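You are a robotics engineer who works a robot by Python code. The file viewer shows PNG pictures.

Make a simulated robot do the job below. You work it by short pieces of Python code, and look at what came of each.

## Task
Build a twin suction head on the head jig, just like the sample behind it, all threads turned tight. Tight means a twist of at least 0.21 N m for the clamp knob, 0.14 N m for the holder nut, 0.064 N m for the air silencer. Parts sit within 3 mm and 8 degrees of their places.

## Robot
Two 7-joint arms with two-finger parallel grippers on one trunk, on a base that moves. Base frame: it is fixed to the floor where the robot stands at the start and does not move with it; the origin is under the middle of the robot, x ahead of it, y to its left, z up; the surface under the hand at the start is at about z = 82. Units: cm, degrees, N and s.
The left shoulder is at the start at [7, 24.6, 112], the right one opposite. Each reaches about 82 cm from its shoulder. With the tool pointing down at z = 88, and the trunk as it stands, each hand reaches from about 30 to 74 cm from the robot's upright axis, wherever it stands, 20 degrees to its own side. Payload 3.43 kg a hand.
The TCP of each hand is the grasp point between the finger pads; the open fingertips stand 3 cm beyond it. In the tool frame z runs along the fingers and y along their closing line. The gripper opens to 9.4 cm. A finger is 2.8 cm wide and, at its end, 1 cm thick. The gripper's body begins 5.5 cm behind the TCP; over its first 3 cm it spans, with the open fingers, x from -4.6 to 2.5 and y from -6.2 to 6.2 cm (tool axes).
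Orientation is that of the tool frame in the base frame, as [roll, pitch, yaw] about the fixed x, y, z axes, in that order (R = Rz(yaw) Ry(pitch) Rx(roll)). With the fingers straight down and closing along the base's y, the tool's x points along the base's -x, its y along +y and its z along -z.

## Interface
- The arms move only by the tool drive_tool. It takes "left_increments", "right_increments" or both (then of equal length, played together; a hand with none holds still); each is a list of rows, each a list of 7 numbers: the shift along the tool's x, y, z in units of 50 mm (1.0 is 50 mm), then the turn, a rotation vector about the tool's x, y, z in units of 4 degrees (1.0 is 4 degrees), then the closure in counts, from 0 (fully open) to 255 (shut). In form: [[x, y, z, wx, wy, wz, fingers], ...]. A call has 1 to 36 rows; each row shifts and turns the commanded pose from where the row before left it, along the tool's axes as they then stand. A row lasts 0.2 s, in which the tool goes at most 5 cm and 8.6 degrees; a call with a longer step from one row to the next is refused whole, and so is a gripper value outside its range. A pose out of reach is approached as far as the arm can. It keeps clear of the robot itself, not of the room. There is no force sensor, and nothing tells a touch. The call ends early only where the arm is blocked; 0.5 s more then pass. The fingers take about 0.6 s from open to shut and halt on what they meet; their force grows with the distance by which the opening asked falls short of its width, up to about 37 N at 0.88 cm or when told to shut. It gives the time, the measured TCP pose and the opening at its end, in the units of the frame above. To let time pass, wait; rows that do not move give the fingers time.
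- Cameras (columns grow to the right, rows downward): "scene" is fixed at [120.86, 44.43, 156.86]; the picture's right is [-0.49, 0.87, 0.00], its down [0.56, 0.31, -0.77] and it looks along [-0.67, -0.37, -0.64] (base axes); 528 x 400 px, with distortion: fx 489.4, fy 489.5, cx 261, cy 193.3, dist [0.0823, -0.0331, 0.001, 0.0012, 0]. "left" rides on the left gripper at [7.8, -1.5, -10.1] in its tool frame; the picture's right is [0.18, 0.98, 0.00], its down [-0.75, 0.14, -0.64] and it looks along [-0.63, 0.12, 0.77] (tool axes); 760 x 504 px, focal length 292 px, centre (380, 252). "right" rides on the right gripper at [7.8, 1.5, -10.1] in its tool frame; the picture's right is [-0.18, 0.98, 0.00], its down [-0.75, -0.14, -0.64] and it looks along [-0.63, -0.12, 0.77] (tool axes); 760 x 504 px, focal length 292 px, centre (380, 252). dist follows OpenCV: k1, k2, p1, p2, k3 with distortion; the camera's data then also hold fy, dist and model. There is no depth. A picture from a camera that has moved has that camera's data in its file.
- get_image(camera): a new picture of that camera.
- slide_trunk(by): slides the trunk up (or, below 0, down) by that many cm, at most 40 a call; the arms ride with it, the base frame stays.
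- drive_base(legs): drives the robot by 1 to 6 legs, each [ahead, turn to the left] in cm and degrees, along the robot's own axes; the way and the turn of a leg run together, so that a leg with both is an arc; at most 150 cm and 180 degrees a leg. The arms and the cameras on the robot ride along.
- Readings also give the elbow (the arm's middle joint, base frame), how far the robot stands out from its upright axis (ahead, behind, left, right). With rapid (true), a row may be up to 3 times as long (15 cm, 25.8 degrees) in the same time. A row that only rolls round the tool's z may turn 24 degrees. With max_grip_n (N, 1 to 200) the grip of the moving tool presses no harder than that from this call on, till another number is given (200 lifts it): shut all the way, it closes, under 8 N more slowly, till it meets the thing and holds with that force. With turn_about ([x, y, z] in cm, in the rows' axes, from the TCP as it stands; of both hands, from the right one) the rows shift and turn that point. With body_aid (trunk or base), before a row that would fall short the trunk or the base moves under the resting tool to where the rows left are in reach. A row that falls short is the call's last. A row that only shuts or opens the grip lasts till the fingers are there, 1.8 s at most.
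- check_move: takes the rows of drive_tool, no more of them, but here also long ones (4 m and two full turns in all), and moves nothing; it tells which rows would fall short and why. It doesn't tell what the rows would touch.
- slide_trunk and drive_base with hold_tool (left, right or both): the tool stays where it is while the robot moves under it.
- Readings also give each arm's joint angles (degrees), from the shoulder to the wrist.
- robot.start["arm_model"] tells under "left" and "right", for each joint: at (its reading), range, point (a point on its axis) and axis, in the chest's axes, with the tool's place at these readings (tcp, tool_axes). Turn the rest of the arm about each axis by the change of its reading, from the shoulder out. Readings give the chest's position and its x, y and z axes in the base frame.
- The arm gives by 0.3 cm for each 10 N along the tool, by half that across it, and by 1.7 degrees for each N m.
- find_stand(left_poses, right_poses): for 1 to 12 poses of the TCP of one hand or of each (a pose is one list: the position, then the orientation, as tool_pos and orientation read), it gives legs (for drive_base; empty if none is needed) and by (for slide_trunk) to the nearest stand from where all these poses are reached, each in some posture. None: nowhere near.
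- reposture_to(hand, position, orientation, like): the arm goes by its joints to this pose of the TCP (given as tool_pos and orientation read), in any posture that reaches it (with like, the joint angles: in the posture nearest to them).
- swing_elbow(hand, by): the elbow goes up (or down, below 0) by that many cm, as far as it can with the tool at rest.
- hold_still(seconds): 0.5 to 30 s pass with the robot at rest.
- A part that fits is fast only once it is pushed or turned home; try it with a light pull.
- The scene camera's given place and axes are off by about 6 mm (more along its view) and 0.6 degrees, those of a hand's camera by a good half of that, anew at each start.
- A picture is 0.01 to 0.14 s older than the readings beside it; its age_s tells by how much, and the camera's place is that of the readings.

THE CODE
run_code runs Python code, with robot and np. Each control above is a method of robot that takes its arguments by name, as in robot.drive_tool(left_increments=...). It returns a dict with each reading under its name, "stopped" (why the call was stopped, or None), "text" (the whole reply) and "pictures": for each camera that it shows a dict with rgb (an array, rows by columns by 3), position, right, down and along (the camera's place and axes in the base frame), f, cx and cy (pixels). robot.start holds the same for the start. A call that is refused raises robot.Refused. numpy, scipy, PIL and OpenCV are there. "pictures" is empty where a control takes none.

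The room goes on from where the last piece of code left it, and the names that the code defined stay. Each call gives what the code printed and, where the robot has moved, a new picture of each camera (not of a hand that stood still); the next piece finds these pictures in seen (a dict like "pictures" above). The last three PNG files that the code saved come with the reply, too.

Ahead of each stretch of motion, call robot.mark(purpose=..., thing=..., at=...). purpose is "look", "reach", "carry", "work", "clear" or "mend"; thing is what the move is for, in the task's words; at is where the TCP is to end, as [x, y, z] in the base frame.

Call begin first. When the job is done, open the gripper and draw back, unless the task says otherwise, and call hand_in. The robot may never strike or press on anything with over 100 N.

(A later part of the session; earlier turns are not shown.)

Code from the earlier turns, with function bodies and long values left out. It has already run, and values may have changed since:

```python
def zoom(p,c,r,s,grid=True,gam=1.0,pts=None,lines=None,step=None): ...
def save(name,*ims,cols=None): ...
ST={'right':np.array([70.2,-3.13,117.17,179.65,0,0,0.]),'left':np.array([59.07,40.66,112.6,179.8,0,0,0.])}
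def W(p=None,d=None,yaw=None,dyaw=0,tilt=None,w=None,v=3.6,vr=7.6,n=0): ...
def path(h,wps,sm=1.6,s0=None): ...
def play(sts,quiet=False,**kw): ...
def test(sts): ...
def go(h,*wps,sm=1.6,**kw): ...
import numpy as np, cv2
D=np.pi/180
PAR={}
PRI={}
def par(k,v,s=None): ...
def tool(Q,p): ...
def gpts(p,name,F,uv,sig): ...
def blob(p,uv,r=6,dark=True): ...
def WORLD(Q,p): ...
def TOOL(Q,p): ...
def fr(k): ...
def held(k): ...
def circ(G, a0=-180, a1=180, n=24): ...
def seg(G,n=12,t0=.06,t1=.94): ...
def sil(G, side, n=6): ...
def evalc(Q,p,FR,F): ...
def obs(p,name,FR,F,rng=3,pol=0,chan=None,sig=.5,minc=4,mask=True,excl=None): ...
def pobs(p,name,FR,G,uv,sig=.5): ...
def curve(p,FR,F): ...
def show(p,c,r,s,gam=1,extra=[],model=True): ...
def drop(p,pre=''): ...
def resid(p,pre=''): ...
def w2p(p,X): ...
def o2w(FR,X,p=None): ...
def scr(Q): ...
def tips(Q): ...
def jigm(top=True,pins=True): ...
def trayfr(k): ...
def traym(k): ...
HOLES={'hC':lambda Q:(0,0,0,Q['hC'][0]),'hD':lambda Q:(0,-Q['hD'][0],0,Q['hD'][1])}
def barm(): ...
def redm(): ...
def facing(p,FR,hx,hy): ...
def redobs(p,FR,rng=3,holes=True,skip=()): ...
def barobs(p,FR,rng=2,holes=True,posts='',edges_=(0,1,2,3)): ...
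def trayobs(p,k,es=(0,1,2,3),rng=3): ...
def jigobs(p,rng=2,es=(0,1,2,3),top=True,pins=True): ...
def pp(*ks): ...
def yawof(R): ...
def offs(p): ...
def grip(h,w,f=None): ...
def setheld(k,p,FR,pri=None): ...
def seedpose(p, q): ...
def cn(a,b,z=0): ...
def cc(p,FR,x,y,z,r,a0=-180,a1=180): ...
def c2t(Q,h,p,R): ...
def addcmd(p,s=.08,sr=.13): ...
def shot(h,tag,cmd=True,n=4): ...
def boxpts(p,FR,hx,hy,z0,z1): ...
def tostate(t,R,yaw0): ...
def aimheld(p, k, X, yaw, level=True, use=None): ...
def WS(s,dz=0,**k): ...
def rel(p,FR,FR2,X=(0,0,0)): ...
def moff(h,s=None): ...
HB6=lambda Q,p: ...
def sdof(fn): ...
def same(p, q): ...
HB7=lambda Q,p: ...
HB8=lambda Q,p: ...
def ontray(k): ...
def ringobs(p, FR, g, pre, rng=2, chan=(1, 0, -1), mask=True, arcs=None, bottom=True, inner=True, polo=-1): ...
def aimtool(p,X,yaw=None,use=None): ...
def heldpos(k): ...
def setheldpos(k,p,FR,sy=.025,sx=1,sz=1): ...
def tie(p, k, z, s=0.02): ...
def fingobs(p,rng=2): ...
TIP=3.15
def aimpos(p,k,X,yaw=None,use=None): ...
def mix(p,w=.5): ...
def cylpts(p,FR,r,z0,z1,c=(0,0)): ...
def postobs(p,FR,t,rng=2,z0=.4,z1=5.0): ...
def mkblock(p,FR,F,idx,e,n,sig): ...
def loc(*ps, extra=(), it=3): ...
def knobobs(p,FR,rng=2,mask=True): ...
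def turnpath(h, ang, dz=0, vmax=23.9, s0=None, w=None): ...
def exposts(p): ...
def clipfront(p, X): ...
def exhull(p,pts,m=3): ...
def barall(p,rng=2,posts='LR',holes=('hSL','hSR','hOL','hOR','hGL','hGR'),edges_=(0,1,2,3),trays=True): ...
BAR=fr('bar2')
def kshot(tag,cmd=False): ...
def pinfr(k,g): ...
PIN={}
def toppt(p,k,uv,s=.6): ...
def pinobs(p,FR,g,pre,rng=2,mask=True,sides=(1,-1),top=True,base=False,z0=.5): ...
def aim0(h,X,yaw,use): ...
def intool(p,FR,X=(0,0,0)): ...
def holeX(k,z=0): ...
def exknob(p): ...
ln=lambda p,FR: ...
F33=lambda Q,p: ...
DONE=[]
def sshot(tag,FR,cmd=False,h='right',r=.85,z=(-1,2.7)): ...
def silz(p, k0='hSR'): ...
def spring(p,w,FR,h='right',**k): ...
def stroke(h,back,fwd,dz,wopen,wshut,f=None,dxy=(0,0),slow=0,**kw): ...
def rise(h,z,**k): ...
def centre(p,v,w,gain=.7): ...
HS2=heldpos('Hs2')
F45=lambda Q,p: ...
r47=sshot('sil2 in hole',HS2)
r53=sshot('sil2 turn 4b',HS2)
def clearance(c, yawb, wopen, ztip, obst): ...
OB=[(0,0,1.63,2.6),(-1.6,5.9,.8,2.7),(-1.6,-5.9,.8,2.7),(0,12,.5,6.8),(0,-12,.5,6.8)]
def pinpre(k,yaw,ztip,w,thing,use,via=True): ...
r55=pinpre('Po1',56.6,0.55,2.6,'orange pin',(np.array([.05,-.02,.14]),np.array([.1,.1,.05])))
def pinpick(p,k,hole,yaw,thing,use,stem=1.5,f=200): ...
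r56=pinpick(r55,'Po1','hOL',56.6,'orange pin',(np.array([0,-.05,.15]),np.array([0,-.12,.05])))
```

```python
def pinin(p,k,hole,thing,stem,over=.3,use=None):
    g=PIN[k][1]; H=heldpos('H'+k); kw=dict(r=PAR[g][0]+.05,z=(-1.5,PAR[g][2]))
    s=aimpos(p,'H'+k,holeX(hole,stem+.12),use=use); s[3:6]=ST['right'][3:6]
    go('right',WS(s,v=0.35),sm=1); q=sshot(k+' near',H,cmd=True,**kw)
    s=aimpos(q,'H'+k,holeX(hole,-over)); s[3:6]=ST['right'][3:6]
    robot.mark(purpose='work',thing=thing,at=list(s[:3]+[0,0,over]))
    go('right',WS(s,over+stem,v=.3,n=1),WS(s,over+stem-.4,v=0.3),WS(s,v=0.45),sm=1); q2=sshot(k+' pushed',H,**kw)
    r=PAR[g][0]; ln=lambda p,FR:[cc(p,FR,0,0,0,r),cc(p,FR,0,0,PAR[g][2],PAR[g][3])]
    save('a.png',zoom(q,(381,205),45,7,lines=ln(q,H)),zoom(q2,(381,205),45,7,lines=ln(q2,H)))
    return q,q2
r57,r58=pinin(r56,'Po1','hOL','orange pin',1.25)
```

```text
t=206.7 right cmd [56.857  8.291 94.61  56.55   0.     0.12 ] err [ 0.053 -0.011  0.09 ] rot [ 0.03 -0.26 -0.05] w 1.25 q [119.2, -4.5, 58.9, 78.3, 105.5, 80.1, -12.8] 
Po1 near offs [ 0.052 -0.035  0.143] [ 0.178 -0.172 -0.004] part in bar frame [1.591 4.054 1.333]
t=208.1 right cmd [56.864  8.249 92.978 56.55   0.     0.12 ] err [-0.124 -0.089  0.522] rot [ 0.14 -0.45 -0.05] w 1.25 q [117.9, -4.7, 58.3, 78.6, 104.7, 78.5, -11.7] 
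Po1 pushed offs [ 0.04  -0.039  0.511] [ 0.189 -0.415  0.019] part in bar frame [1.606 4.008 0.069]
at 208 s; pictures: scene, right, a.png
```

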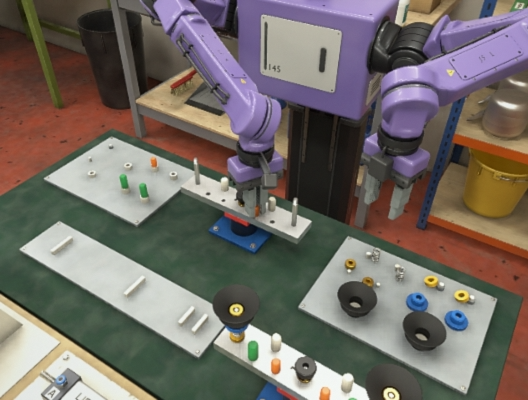

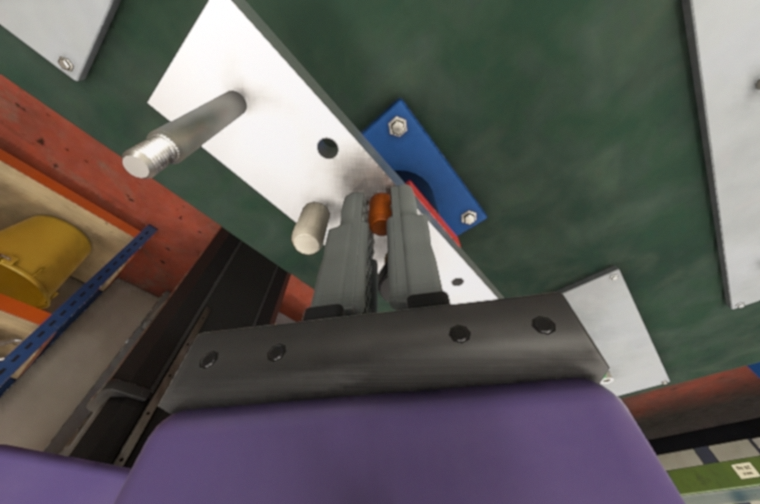

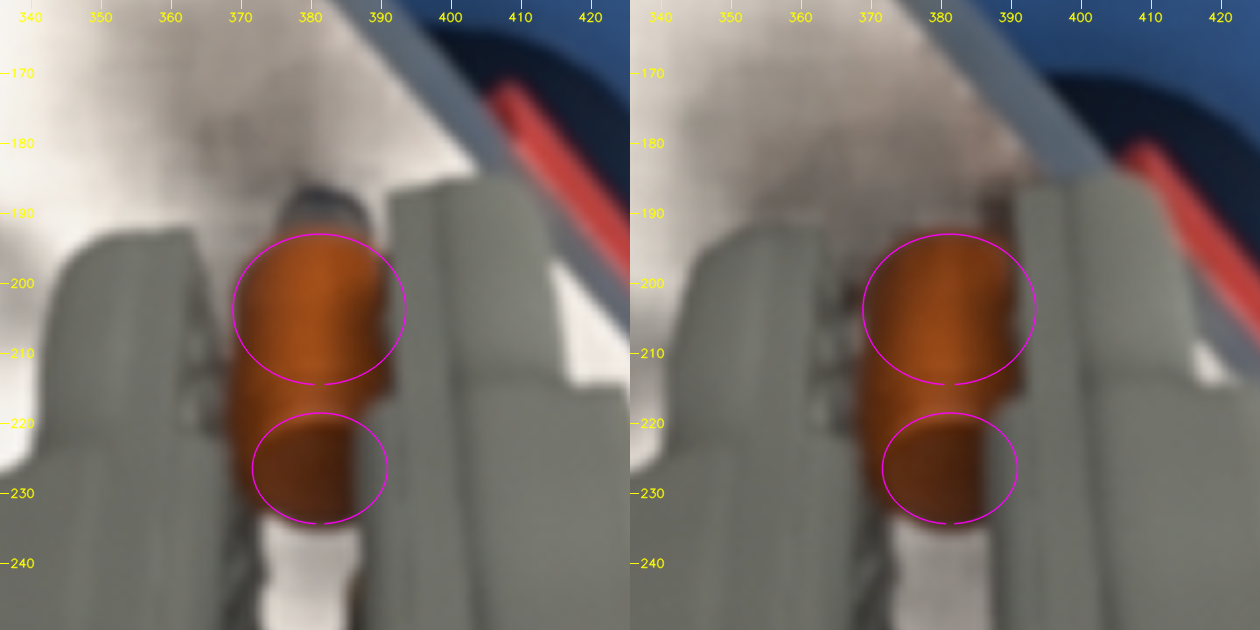

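```python
def pinz(k,tag): 
    g=PIN[k][1]; return sshot(k+tag,heldpos('H'+k),r=PAR[g][0]+.05,z=(-1.5,PAR[g][2]))
go('right',W(d=[0,0,-.25],v=.25),sm=1); r59=pinz('Po1',' pressed')
up=offs(r59)[0][2]-offs(r57)[0][2]+0.2; print(up)
go('right',W(d=[0,0,up],v=.4),sm=1); r60=pinz('Po1',' pulled')
save('a.png',zoom(r59,(381,205),45,7),zoom(r60,(381,205),45,7))
```

```text
t=208.8 right cmd [56.864  8.249 92.728 56.55   0.     0.12 ] err [-0.124 -0.089  0.772] rot [ 0.19 -0.37 -0.05] w 1.25 q [117.8, -4.7, 58.3, 78.5, 104.8, 78.6, -11.7] 
Po1 pressed offs [ 0.04  -0.04   0.762] [ 0.208 -0.391 -0.038] part in bar frame [1.605 4.008 0.069]
0.8188071372725545
t=209.8 right cmd [56.864  8.249 93.547 56.55   0.     0.12 ] err [-0.114 -0.089 -0.047] rot [ 0.25 -0.29 -0.05] w 1.25 q [118.0, -4.5, 58.4, 78.8, 104.7, 78.7, -11.7] 
Po1 pulled offs [ 0.044 -0.039 -0.055] [ 0.178 -0.292  0.003] part in bar frame [1.602 4.007 0.071]
at 210 s; pictures: scene, a.png
```

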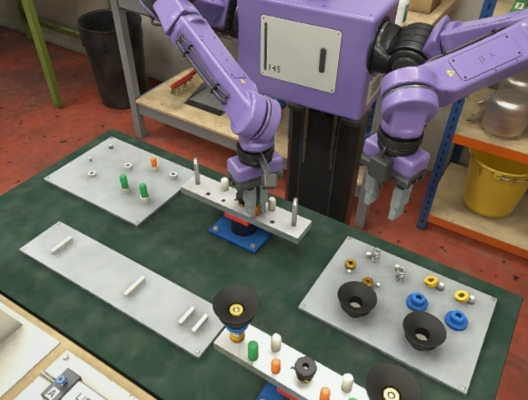

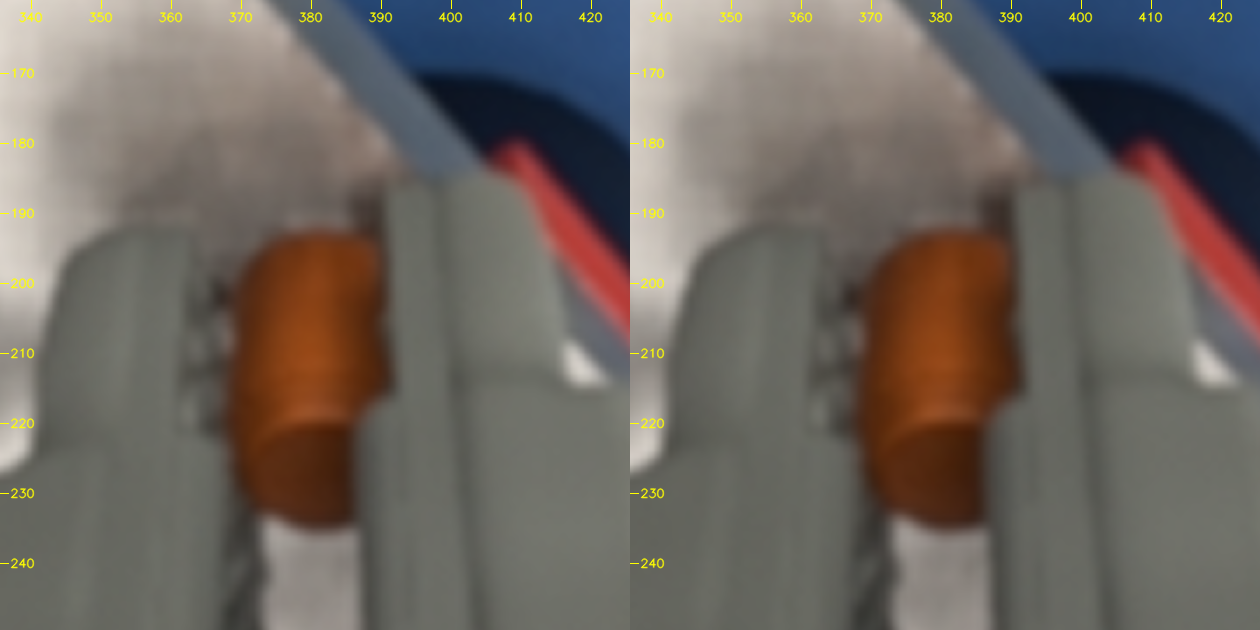

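```python
robot.mark(purpose='clear',thing='orange pin',at=list(ST['right'][:3]))
grip('right',2.0); DONE.append(('hOL',.72,2.3))
r61=pinpre('Po2',105,0.55,2.6,'orange pin',(np.array([.09,-.10,.18]),np.array([.07,0,0])))
```

```text
t=210.6 right cmd [56.864  8.249 93.547 56.55   0.     0.12 ] err [-0.144  0.081  0.213] rot [ 0.25 -0.29 -0.05] w 2.05 q [118.2, -4.5, 58.6, 78.8, 104.8, 79.0, -11.9] 
18 every row is in reach
t=214.4 right cmd [ 48.279 -25.158  87.722 105.     -0.07   -0.   ] err [-0.029 -0.212  0.258] rot [-0.1  -0.15  0.  ] w 2.56 q [137.5, 57.4, 29.0, 129.3, 77.7, 72.5, -68.5] 
(array([ 0.015, -0.132,  0.243]), array([-0.082, -0.085,  0.006])) [0.042 0.072 3.768]
Po2 [ 48.359 -25.241   0.919   0.316] +- [0.012 0.011 0.366 0.339]
Go [0.67  1.568 2.127 0.459 0.2  ] +- [0.003 0.007 0.01  0.005 0.05 ]
at 214 s; pictures: scene, right, a.png
```

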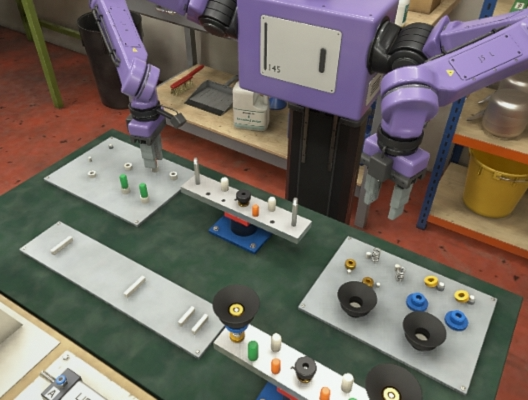

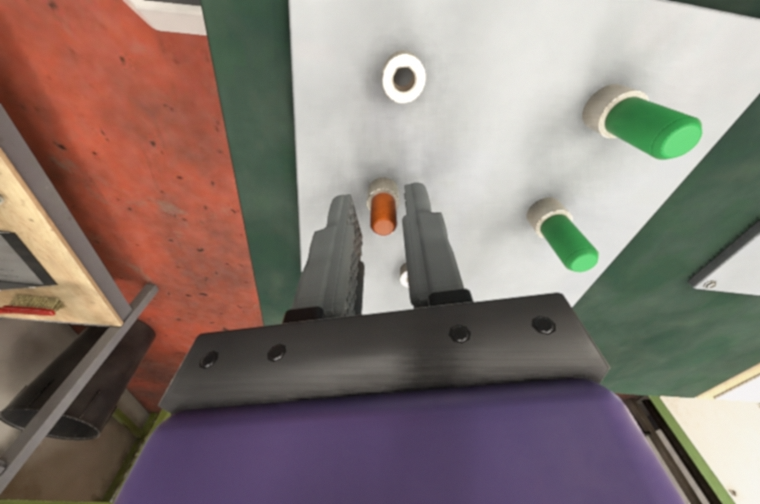

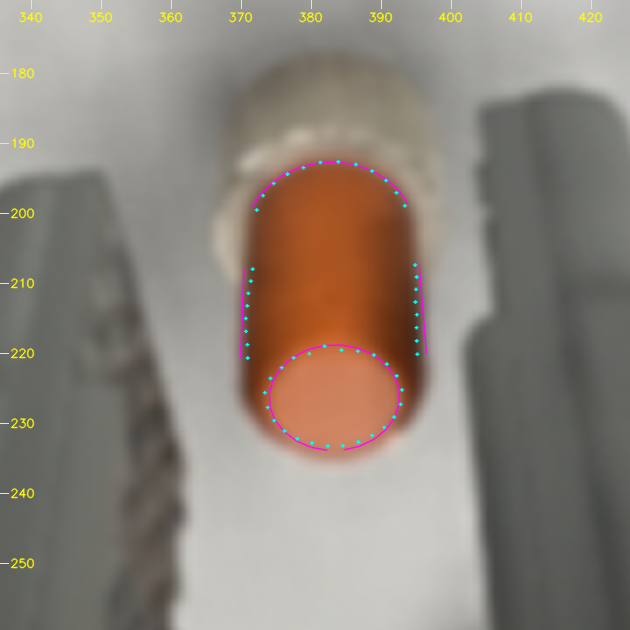

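```python
centre0=centre
def centre(p,v,w,gain=1.0,thr=.11,x=False):
    h=p['cam']; d=tool(PAR,p)[1]@np.array([v[0]*x,v[1]+(.015 if h=='right' else 0),0])*gain
    if np.linalg.norm(d)>thr: go(h,W(d=d,w=w,n=1),sm=0.01,quiet=True)
r62=pinpick(r61,'Po2','hOR',116.6,'orange pin',(np.array([.06,-.03,.15]),np.array([.05,-.15,.05])),stem=1.25)
```

```text
t=215.0 right cmd [ 48.279 -25.158  87.722 105.     -0.07   -0.   ] err [-0.019 -0.242  0.208] rot [-0.1  -0.15  0.  ] w 1.27 q [137.4, 57.5, 28.9, 129.3, 77.6, 72.4, -68.5] 
(array([ 0.046, -0.154,  0.187]), array([-0.095, -0.126,  0.011])) [0.073 0.046 3.712]
17 every row is in reach
t=218.8 right cmd [ 56.46    0.266  94.891 116.55   -0.05    0.15 ] err [0.04  0.044 0.049] rot [ 0.05 -0.15  0.15] w 1.26 q [121.8, 10.3, 58.0, 93.0, 100.5, 78.7, -72.5] 
Po2 over hole offs [ 0.089 -0.003  0.138] [ 0.049 -0.203  0.09 ] part in bar frame [ 1.631 -3.971  1.588]
at 219 s; pictures: scene, right, a.png
```

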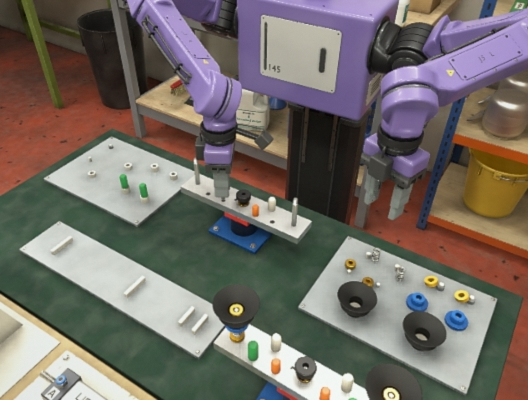

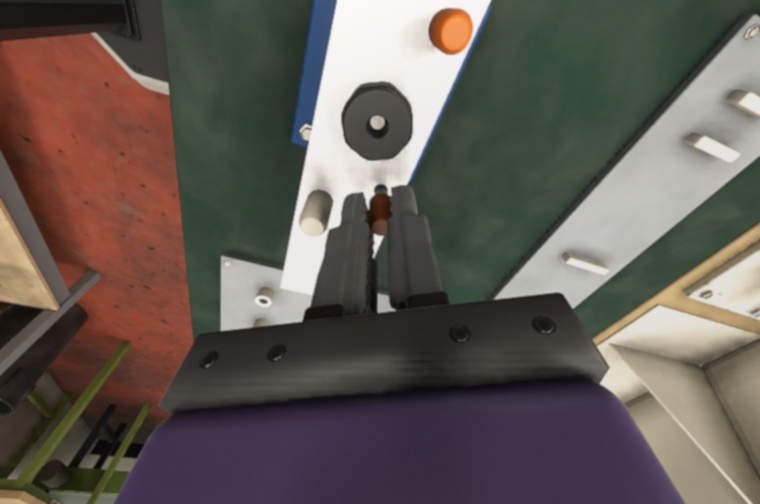

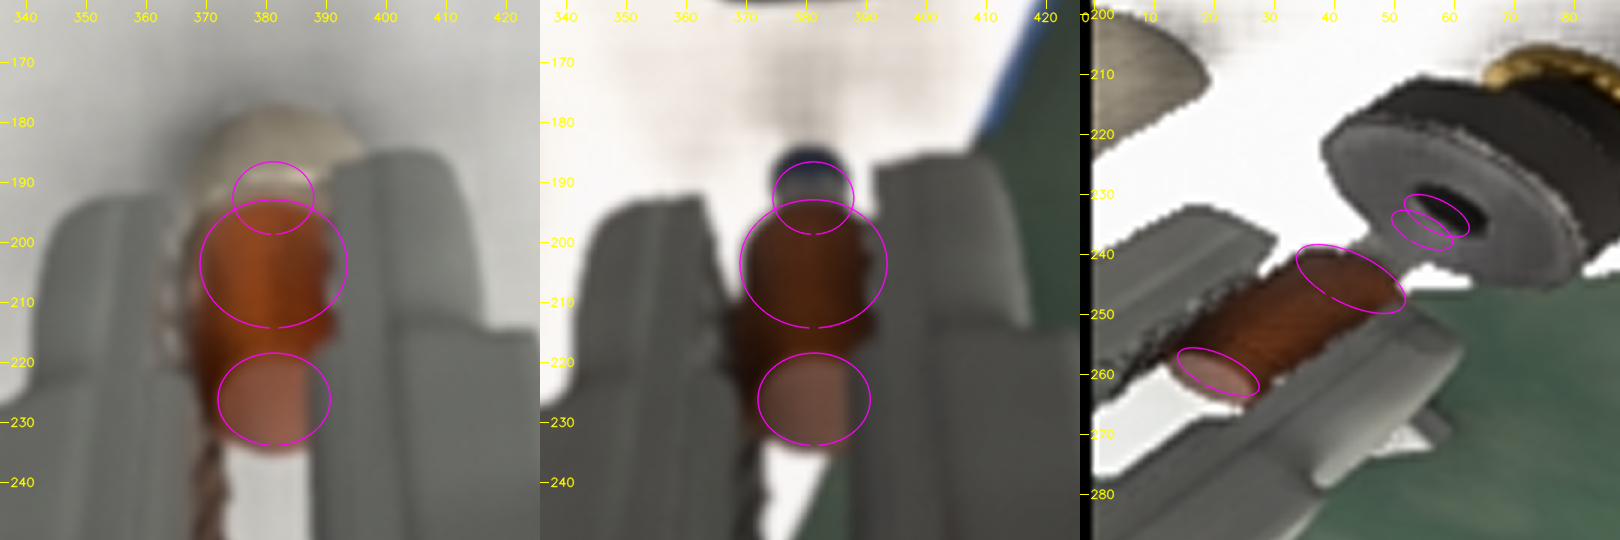

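```python
def pinpush(p,k,hole,thing,stem,over=.4,use=None):
    g=PIN[k][1]; H=heldpos('H'+k)
    s=aimpos(p,'H'+k,holeX(hole,-over),use=use); s[3:6]=ST['right'][3:6]
    robot.mark(purpose='work',thing=thing,at=list(s[:3]+[0,0,over]))
    go('right',WS(s,over+stem+.05,v=.3,n=1),WS(s,over+stem-.4,v=0.3),WS(s,v=0.45),sm=1); q2=pinz(k,' pushed')
    r=PAR[g][0]; ln=lambda p,FR:[cc(p,FR,0,0,0,r),cc(p,FR,0,0,PAR[g][2],PAR[g][3])]
    save('a.png',zoom(p,(381,205),45,7,lines=ln(p,H)),zoom(q2,(381,205),45,7,lines=ln(q2,H))); return q2
r63=pinpush(r62,'Po2','hOR','orange pin',1.25,use=(offs(r62)[0]*[.9,1,1],offs(r62)[1]))
```

```text
t=220.5 right cmd [ 56.438   0.239  92.903 116.55   -0.05    0.15 ] err [ 0.092 -0.089  0.627] rot [ 0.45 -0.28  0.15] w 1.26 q [120.5, 9.8, 56.7, 93.2, 100.6, 75.9, -71.1] 
Po2 pushed offs [ 0.061 -0.053  0.566] [ 0.415 -0.363  0.08 ] part in bar frame [ 1.596 -4.027  0.028]
at 221 s; pictures: scene, right, a.png
```

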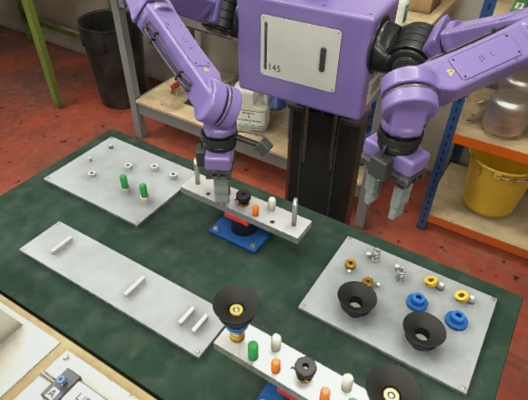

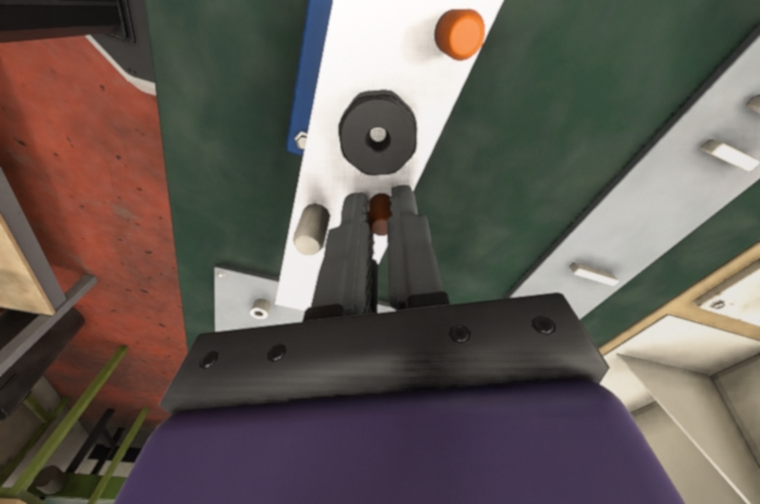

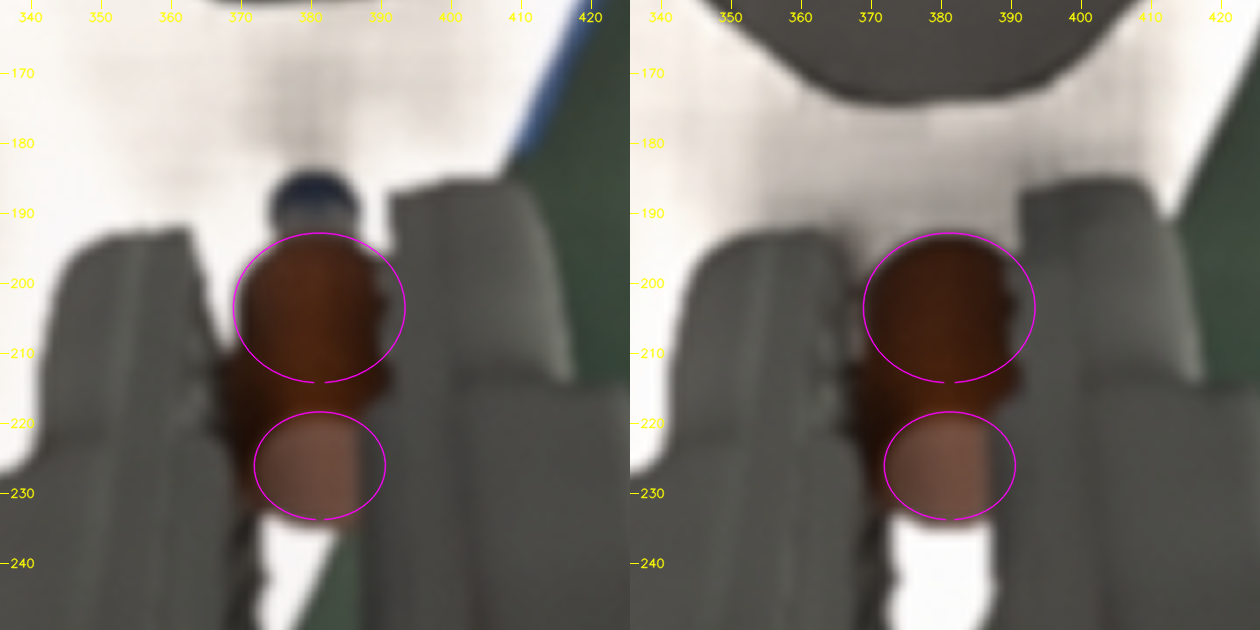

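```python
def pullcheck(p,k,free,pull=.2):
    z0=tool(PAR,p)[0][2]; go('right',W(d=[0,0,offs(p)[0][2]-free+pull],v=.4),sm=1); q=pinz(k,' pulled')
    dz=tool(PAR,q)[0][2]-z0; print('rose by',round(dz,3)); return q,dz<.07
r64,ok=pullcheck(r63,'Po2',.14)
if ok:
    robot.mark(purpose='clear',thing='orange pin',at=list(ST['right'][:3]))
    grip('right',2.0); DONE.append(('hOR',.72,2.3))
    r65=pinpre('Pg2',116.6,1.2,2.8,'green pin',(np.array([.1,-.09,.16]),np.array([.03,-.03,.03])))
```

```text
t=221.4 right cmd [ 56.438   0.239  93.529 116.55   -0.05    0.15 ] err [ 0.102 -0.089  0.001] rot [ 0.27 -0.15  0.05] w 1.26 q [120.7, 10.0, 56.8, 93.6, 100.6, 76.0, -71.2] 
Po2 pulled offs [ 0.069 -0.049 -0.071] [ 0.324 -0.269  0.086] part in bar frame [ 1.597 -4.028  0.017]
rose by -0.011
t=222.1 right cmd [ 56.438   0.239  93.529 116.55   -0.05    0.15 ] err [ 0.162 -0.169  0.071] rot [ 0.27 -0.15 -0.05] w 2.04 q [120.9, 10.2, 56.8, 93.7, 100.6, 76.2, -71.3] 
16 every row is in reach
t=225.6 right cmd [ 58.241 -25.777  88.47  116.57   -0.03    0.03 ] err [-0.041 -0.053  0.13 ] rot [-0.06 -0.07  0.13] w 2.75 q [126.4, 46.4, 37.7, 106.8, 88.6, 72.4, -92.8] 
(array([ 0.031, -0.018,  0.092]), array([-0.022, -0.177,  0.099])) [-0.083  0.018  4.285]
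Pg2 [ 58.337 -25.866  -0.067   0.331] +- [0.007 0.005 0.127 0.163]
Gg [0.771 1.649 3.201 0.56  0.2  ] +- [0.003 0.007 0.01  0.006 0.05 ]
at 226 s; pictures: scene, right, a.png
```

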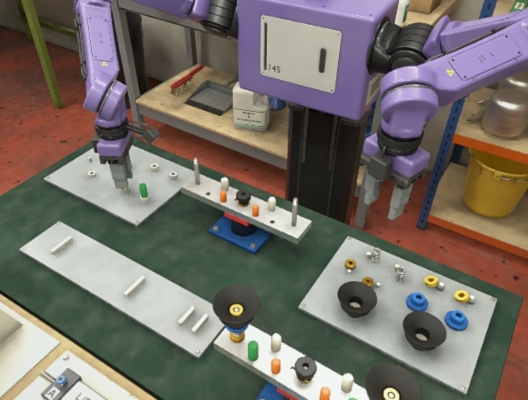

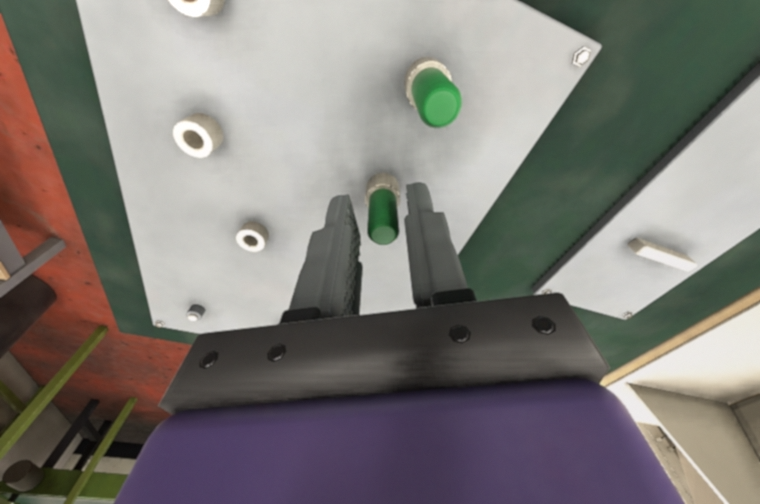

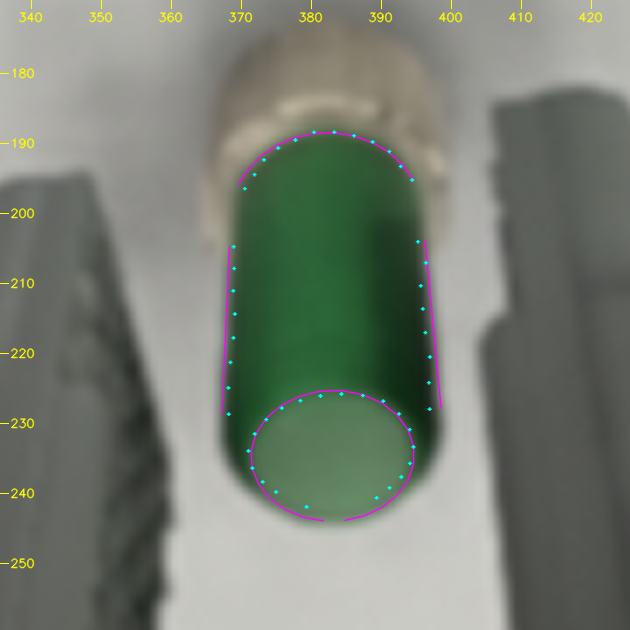

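```python
r66=pinpick(r65,'Pg2','hGL',116.6,'green pin',(np.array([.02,-.06,.16]),np.array([.1,-.15,.05])),stem=1.35)
```

```text
t=226.2 right cmd [ 58.241 -25.777  88.47  116.57   -0.03    0.03 ] err [-0.031 -0.053  0.1  ] rot [-0.01 -0.16  0.13] w 1.48 q [126.4, 46.4, 37.7, 106.8, 88.6, 72.3, -92.7] 
(array([ 0.048, -0.02 ,  0.057]), array([-0.038, -0.204,  0.111])) [-0.072  0.003  4.249]
20 every row is in reach
t=230.6 right cmd [ 57.139  12.405  95.516 116.55   -0.1     0.15 ] err [ 0.031 -0.085  0.034] rot [ 0.01 -0.19  0.15] w 1.48 q [116.4, -11.6, 61.5, 67.9, 103.6, 85.8, -75.3] 
Pg2 over hole offs [-0.004 -0.026  0.138] [ 0.101 -0.314  0.13 ] part in bar frame [1.586 8.034 1.678]
at 231 s; pictures: scene, right, a.png
```

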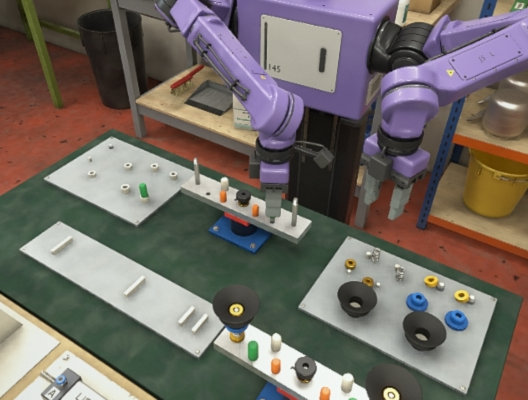

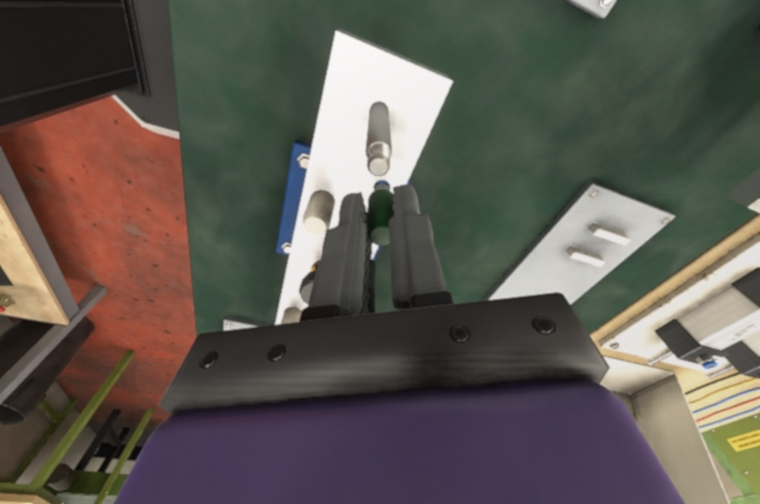

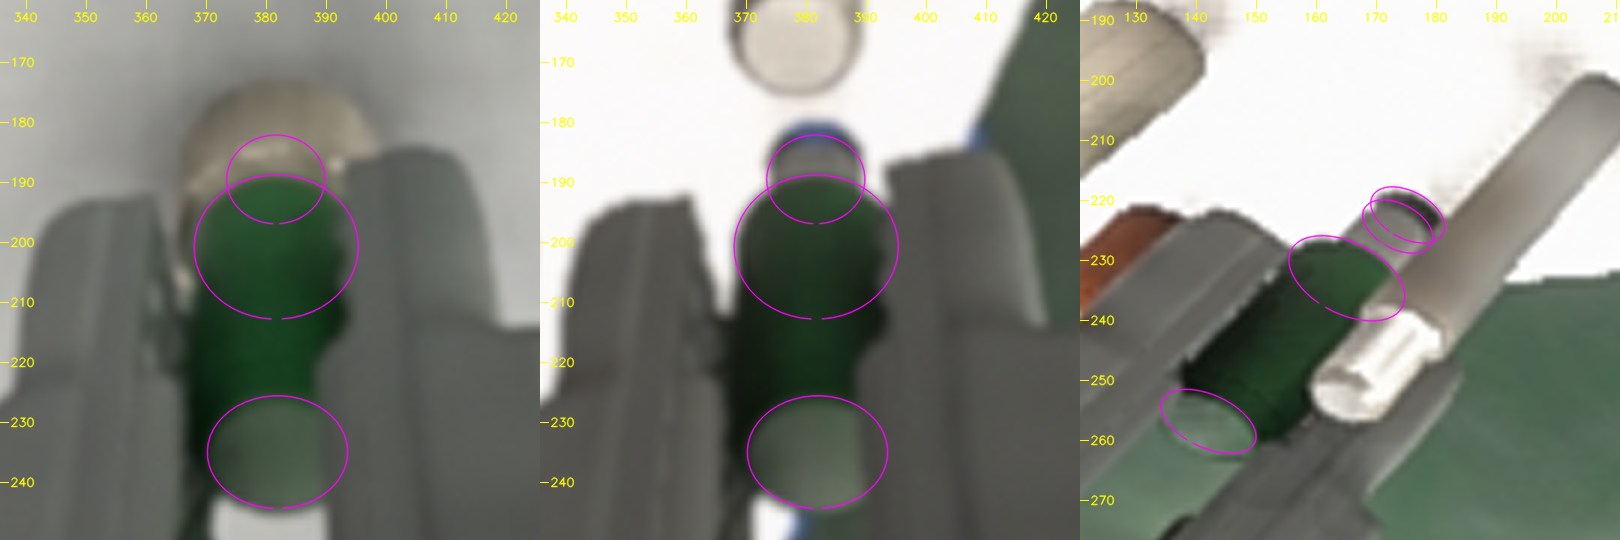

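```python
r67=pinpush(r66,'Pg2','hGL','green pin',1.35)
```

```text
t=232.5 right cmd [ 57.161  12.37   93.437 116.55   -0.1     0.15 ] err [-0.051 -0.03   0.613] rot [ 0.19 -0.55  0.05] w 1.48 q [114.7, -11.7, 60.9, 68.4, 102.7, 83.7, -73.7] 
Pg2 pushed offs [-0.049 -0.012  0.582] [ 0.238 -0.624  0.098] part in bar frame [1.588 8.024 0.044]
at 232 s; pictures: scene, right, a.png
```

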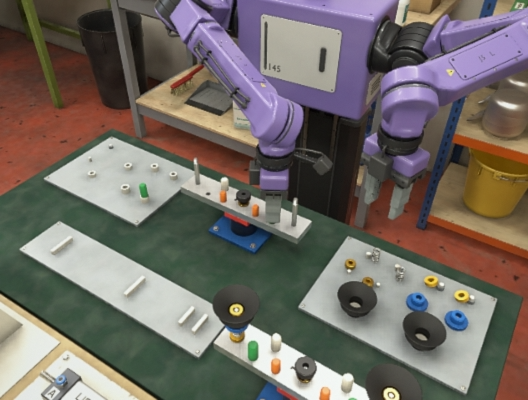

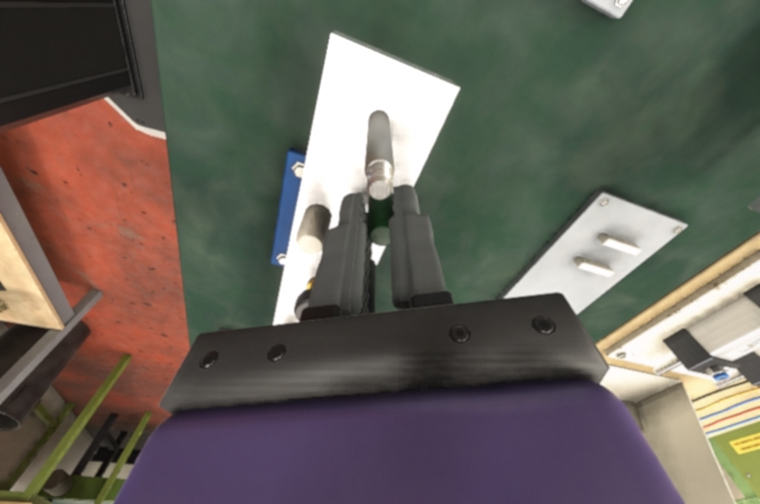

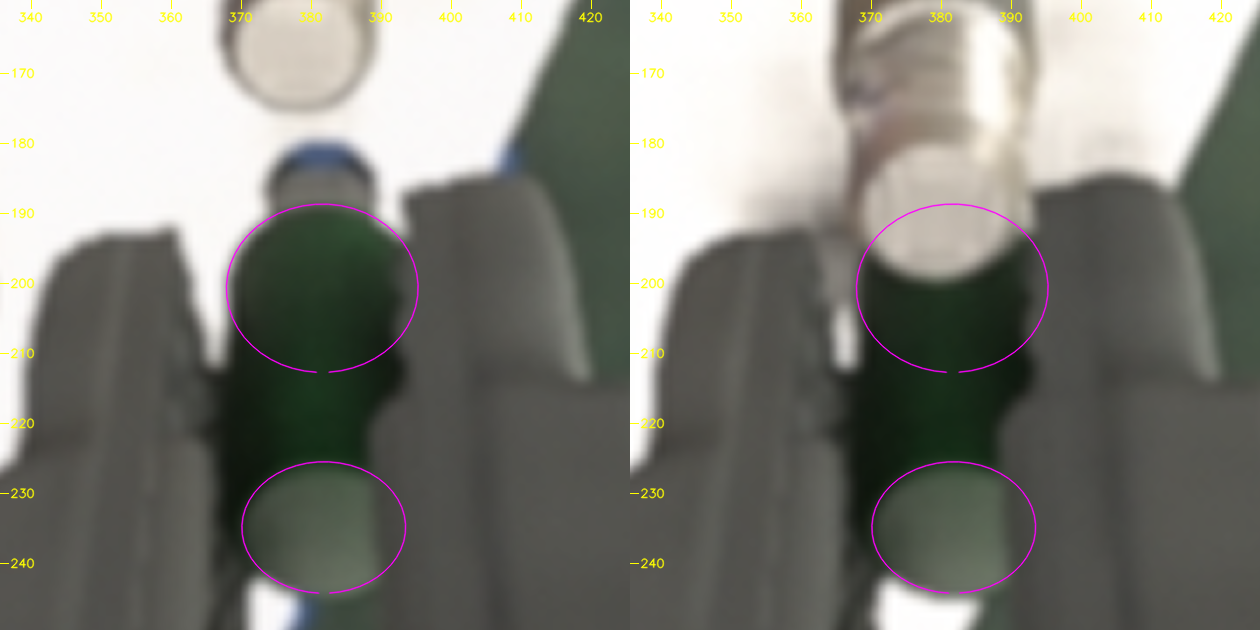

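```python
r68,ok=pullcheck(r67,'Pg2',.14)
if ok:
    robot.mark(purpose='clear',thing='green pin',at=list(ST['right'][:3]))
    grip('right',2.25); DONE.append(('hGL',.82,3.35))
    r69=pinpre('Pg1',70,1.2,2.8,'green pin',(np.array([.06,-.06,.13]),np.array([.0,-.1,.03])))
```

```text
t=233.3 right cmd [ 57.161  12.37   94.079 116.55   -0.1     0.15 ] err [-0.031 -0.02  -0.019] rot [ 0.14 -0.24  0.15] w 1.48 q [114.7, -11.8, 60.9, 68.2, 102.8, 84.1, -74.1] 
Pg2 pulled offs [-0.027 -0.    -0.061] [ 0.127 -0.37   0.171] part in bar frame [1.591 8.027 0.043]
rose by -0.001
t=233.8 right cmd [ 57.161  12.37   94.079 116.55   -0.1     0.15 ] err [-0.031 -0.04   0.211] rot [ 0.14 -0.24  0.15] w 2.26 q [114.8, -11.9, 61.0, 67.9, 102.9, 84.4, -74.4] 
18 every row is in reach
t=238.1 right cmd [ 58.65  -19.801  88.498  69.97    0.      0.1  ] err [ 0.1   -0.069  0.002] rot [ 0.22 -0.07  0.03] w 2.77 q [124.8, 35.7, 39.3, 104.7, 95.1, 68.2, -39.6] 
(array([ 0.139, -0.046,  0.034]), array([ 0.157, -0.084,  0.044])) [-0.05  -0.07   4.258]
Pg1 [ 58.705 -19.858   0.015   0.373] +- [0.009 0.008 0.206 0.197]
Gg [0.768 1.644 3.197 0.552 0.2  ] +- [0.002 0.007 0.009 0.005 0.05 ]
at 238 s; pictures: scene, right, a.png
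```

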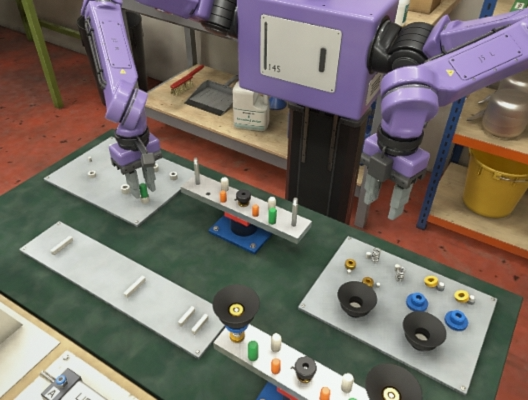

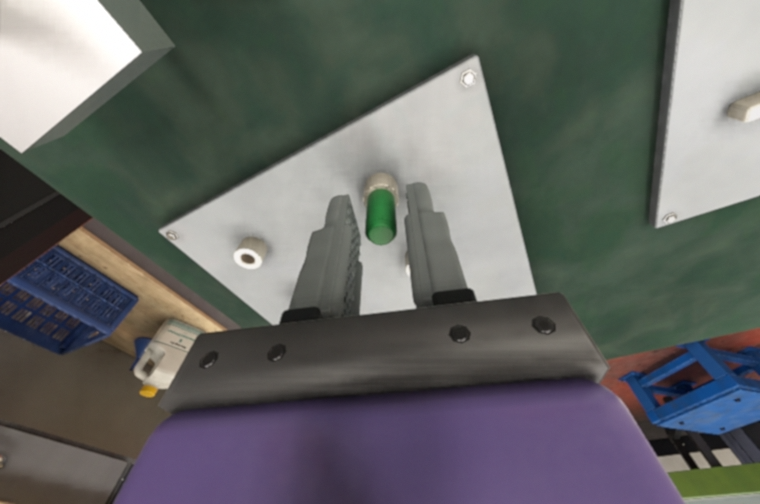

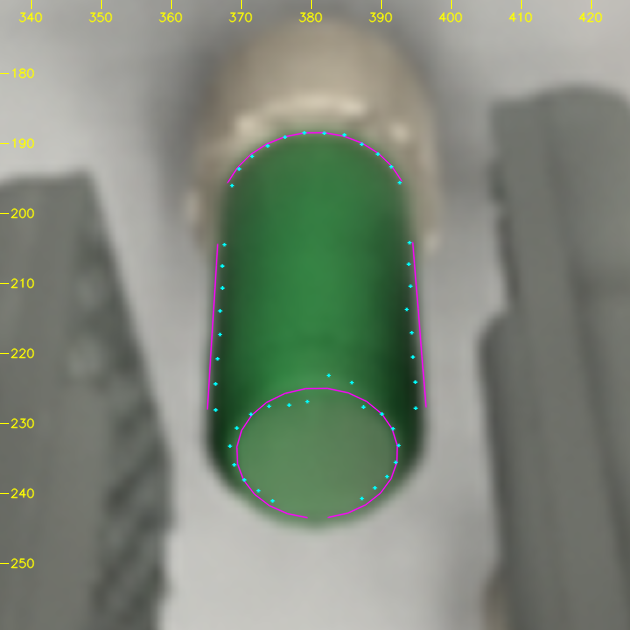

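```python
r70=pinpick(r69,'Pg1','hGR',56.6,'green pin',(np.array([.08,-.02,.14]),np.array([.08,-.15,.05])),stem=1.35)
```

```text
t=238.6 right cmd [ 58.65  -19.801  88.498  69.97    0.      0.1  ] err [ 0.11  -0.079 -0.008] rot [ 0.22 -0.07  0.03] w 1.45 q [124.8, 35.7, 39.3, 104.7, 95.1, 68.2, -39.6] 
(array([ 0.138, -0.057, -0.007]), array([ 0.146, -0.044,  0.046])) [-0.037 -0.071  4.218]
15 every row is in reach
t=242.1 right cmd [56.192 -3.657 95.508 56.55  -0.08   0.15 ] err [-0.042  0.067  0.102] rot [-0.09 -0.04  0.15] w 1.45 q [127.3, 15.0, 52.8, 99.0, 104.5, 75.2, -14.7] 
Pg1 over hole offs [ 0.056 -0.039  0.133] [-0.046 -0.123  0.082] part in bar frame [ 1.576 -8.03   1.693]
at 242 s; pictures: scene, right, a.png
```

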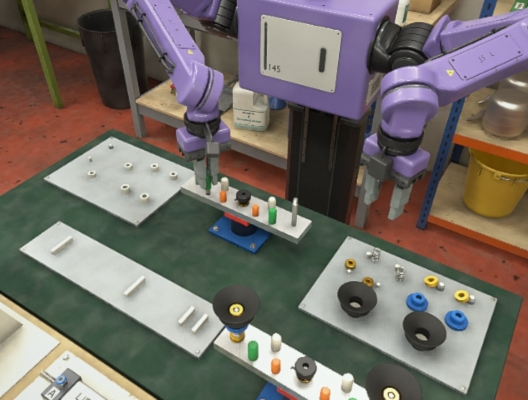

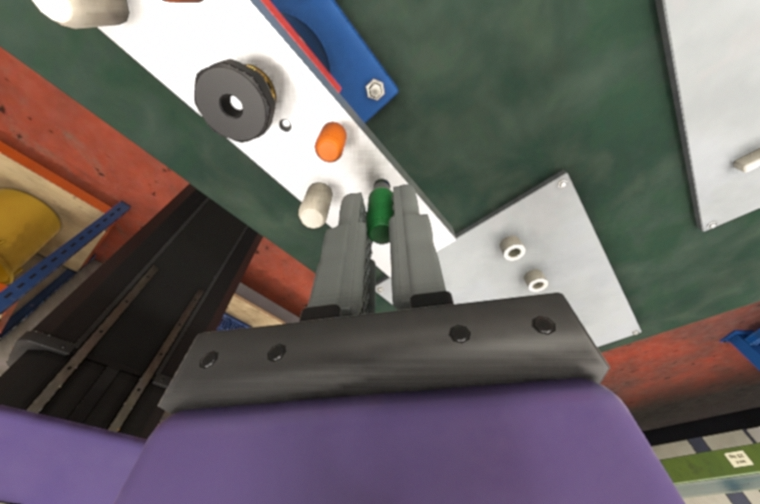

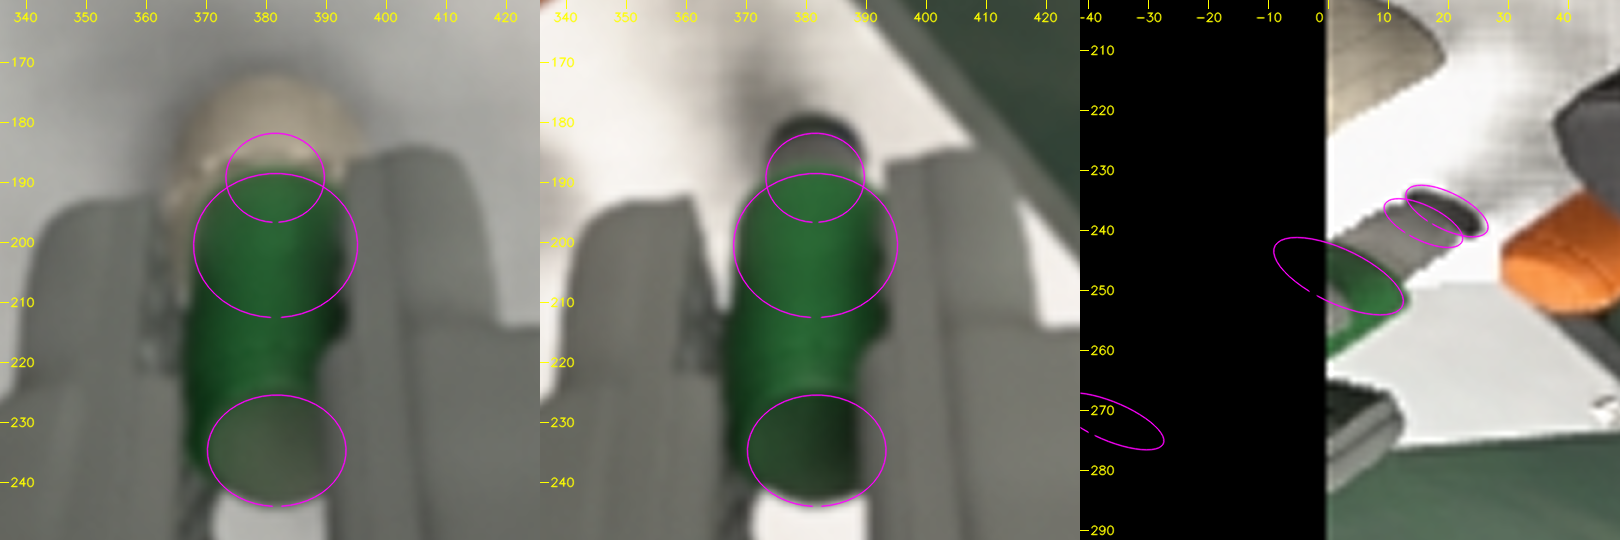

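```python
PAR['HPg1'][0]+=0.05; PRI['HPg1'][0][0]+=0.05
r71=pinpush(r70,'Pg1','hGR','green pin',1.35)
```

```text
t=243.8 right cmd [56.186 -3.68  93.415 56.55  -0.08   0.15 ] err [-0.016  0.03   0.515] rot [ 0.14 -0.43  0.05] w 1.45 q [126.3, 14.3, 51.4, 99.3, 104.7, 72.4, -13.4] 
Pg1 pushed offs [ 0.046 -0.037  0.616] [ 0.18  -0.391  0.057] part in bar frame [ 1.606 -7.991  0.083]
at 244 s; pictures: scene, right, a.png
```

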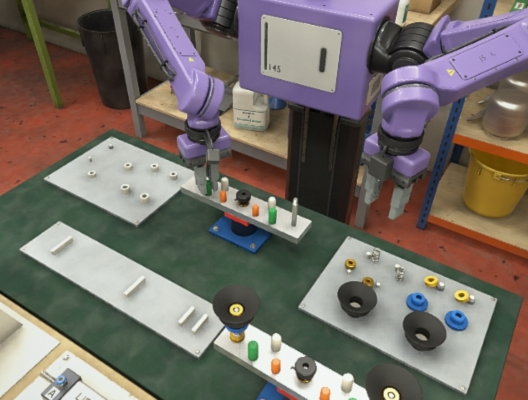

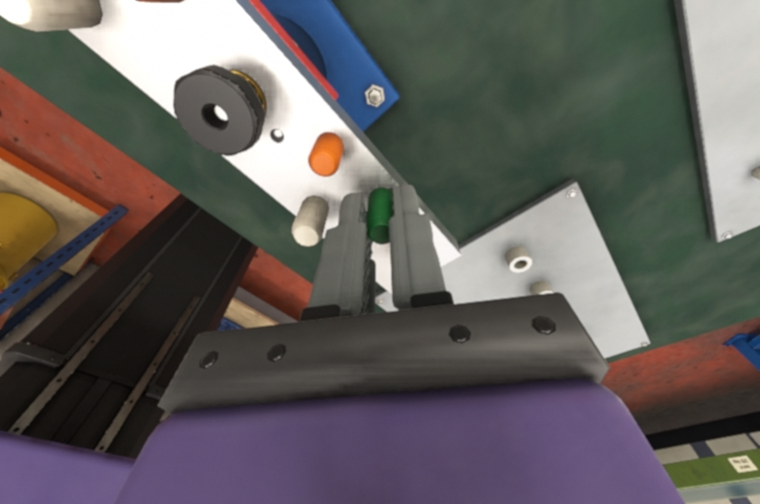

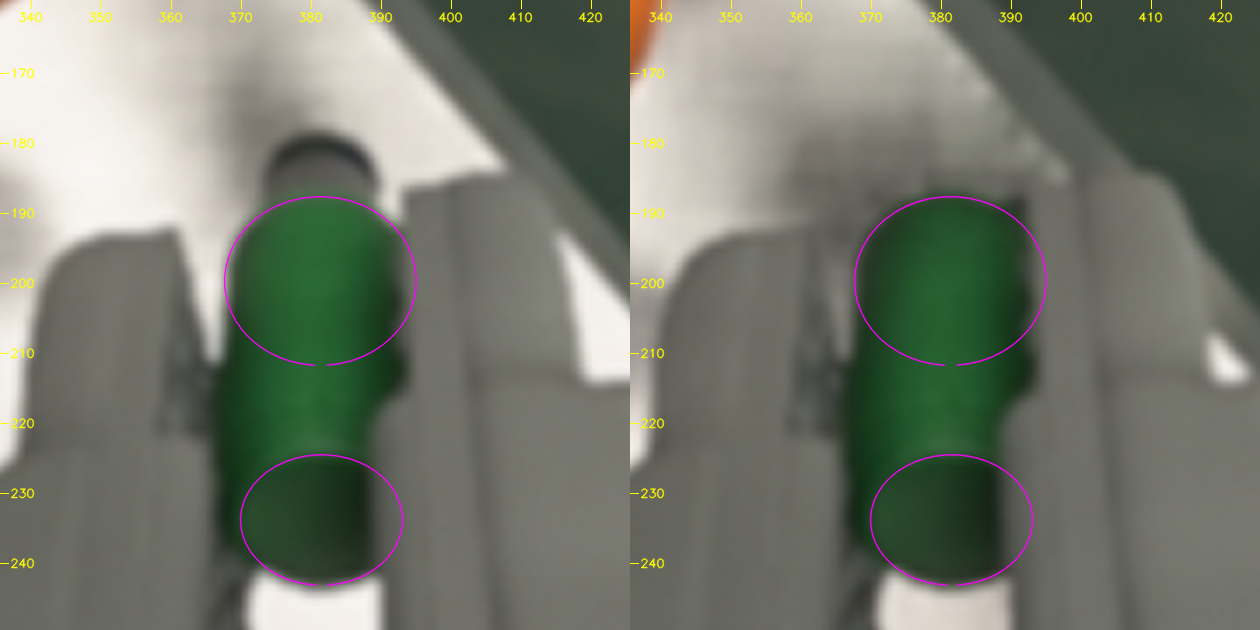

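```python
r72,ok=pullcheck(r71,'Pg1',.135); print(ok)
lt=shot('left','tray view')
for rg in(3,2): trayobs(lt,'trayL',rng=rg); loc(lt)
save('a.png',zoom(lt,(470,125),(150,90),5)); save('b.png',zoom(r53,(100,200),(100,100),5),zoom(r47,(660,260),(100,100),5))
```

```text
t=244.6 right cmd [56.186 -3.68  94.096 56.55  -0.08   0.15 ] err [ 0.004  0.03  -0.166] rot [ 0.22 -0.12  0.15] w 1.45 q [126.4, 14.5, 51.5, 99.4, 104.8, 72.4, -13.5] 
Pg1 pulled offs [ 0.065 -0.043 -0.069] [ 0.212 -0.169  0.144] part in bar frame [ 1.609 -7.994  0.079]
rose by -0.004
True
at 245 s; pictures: scene, a.png, b.png
```

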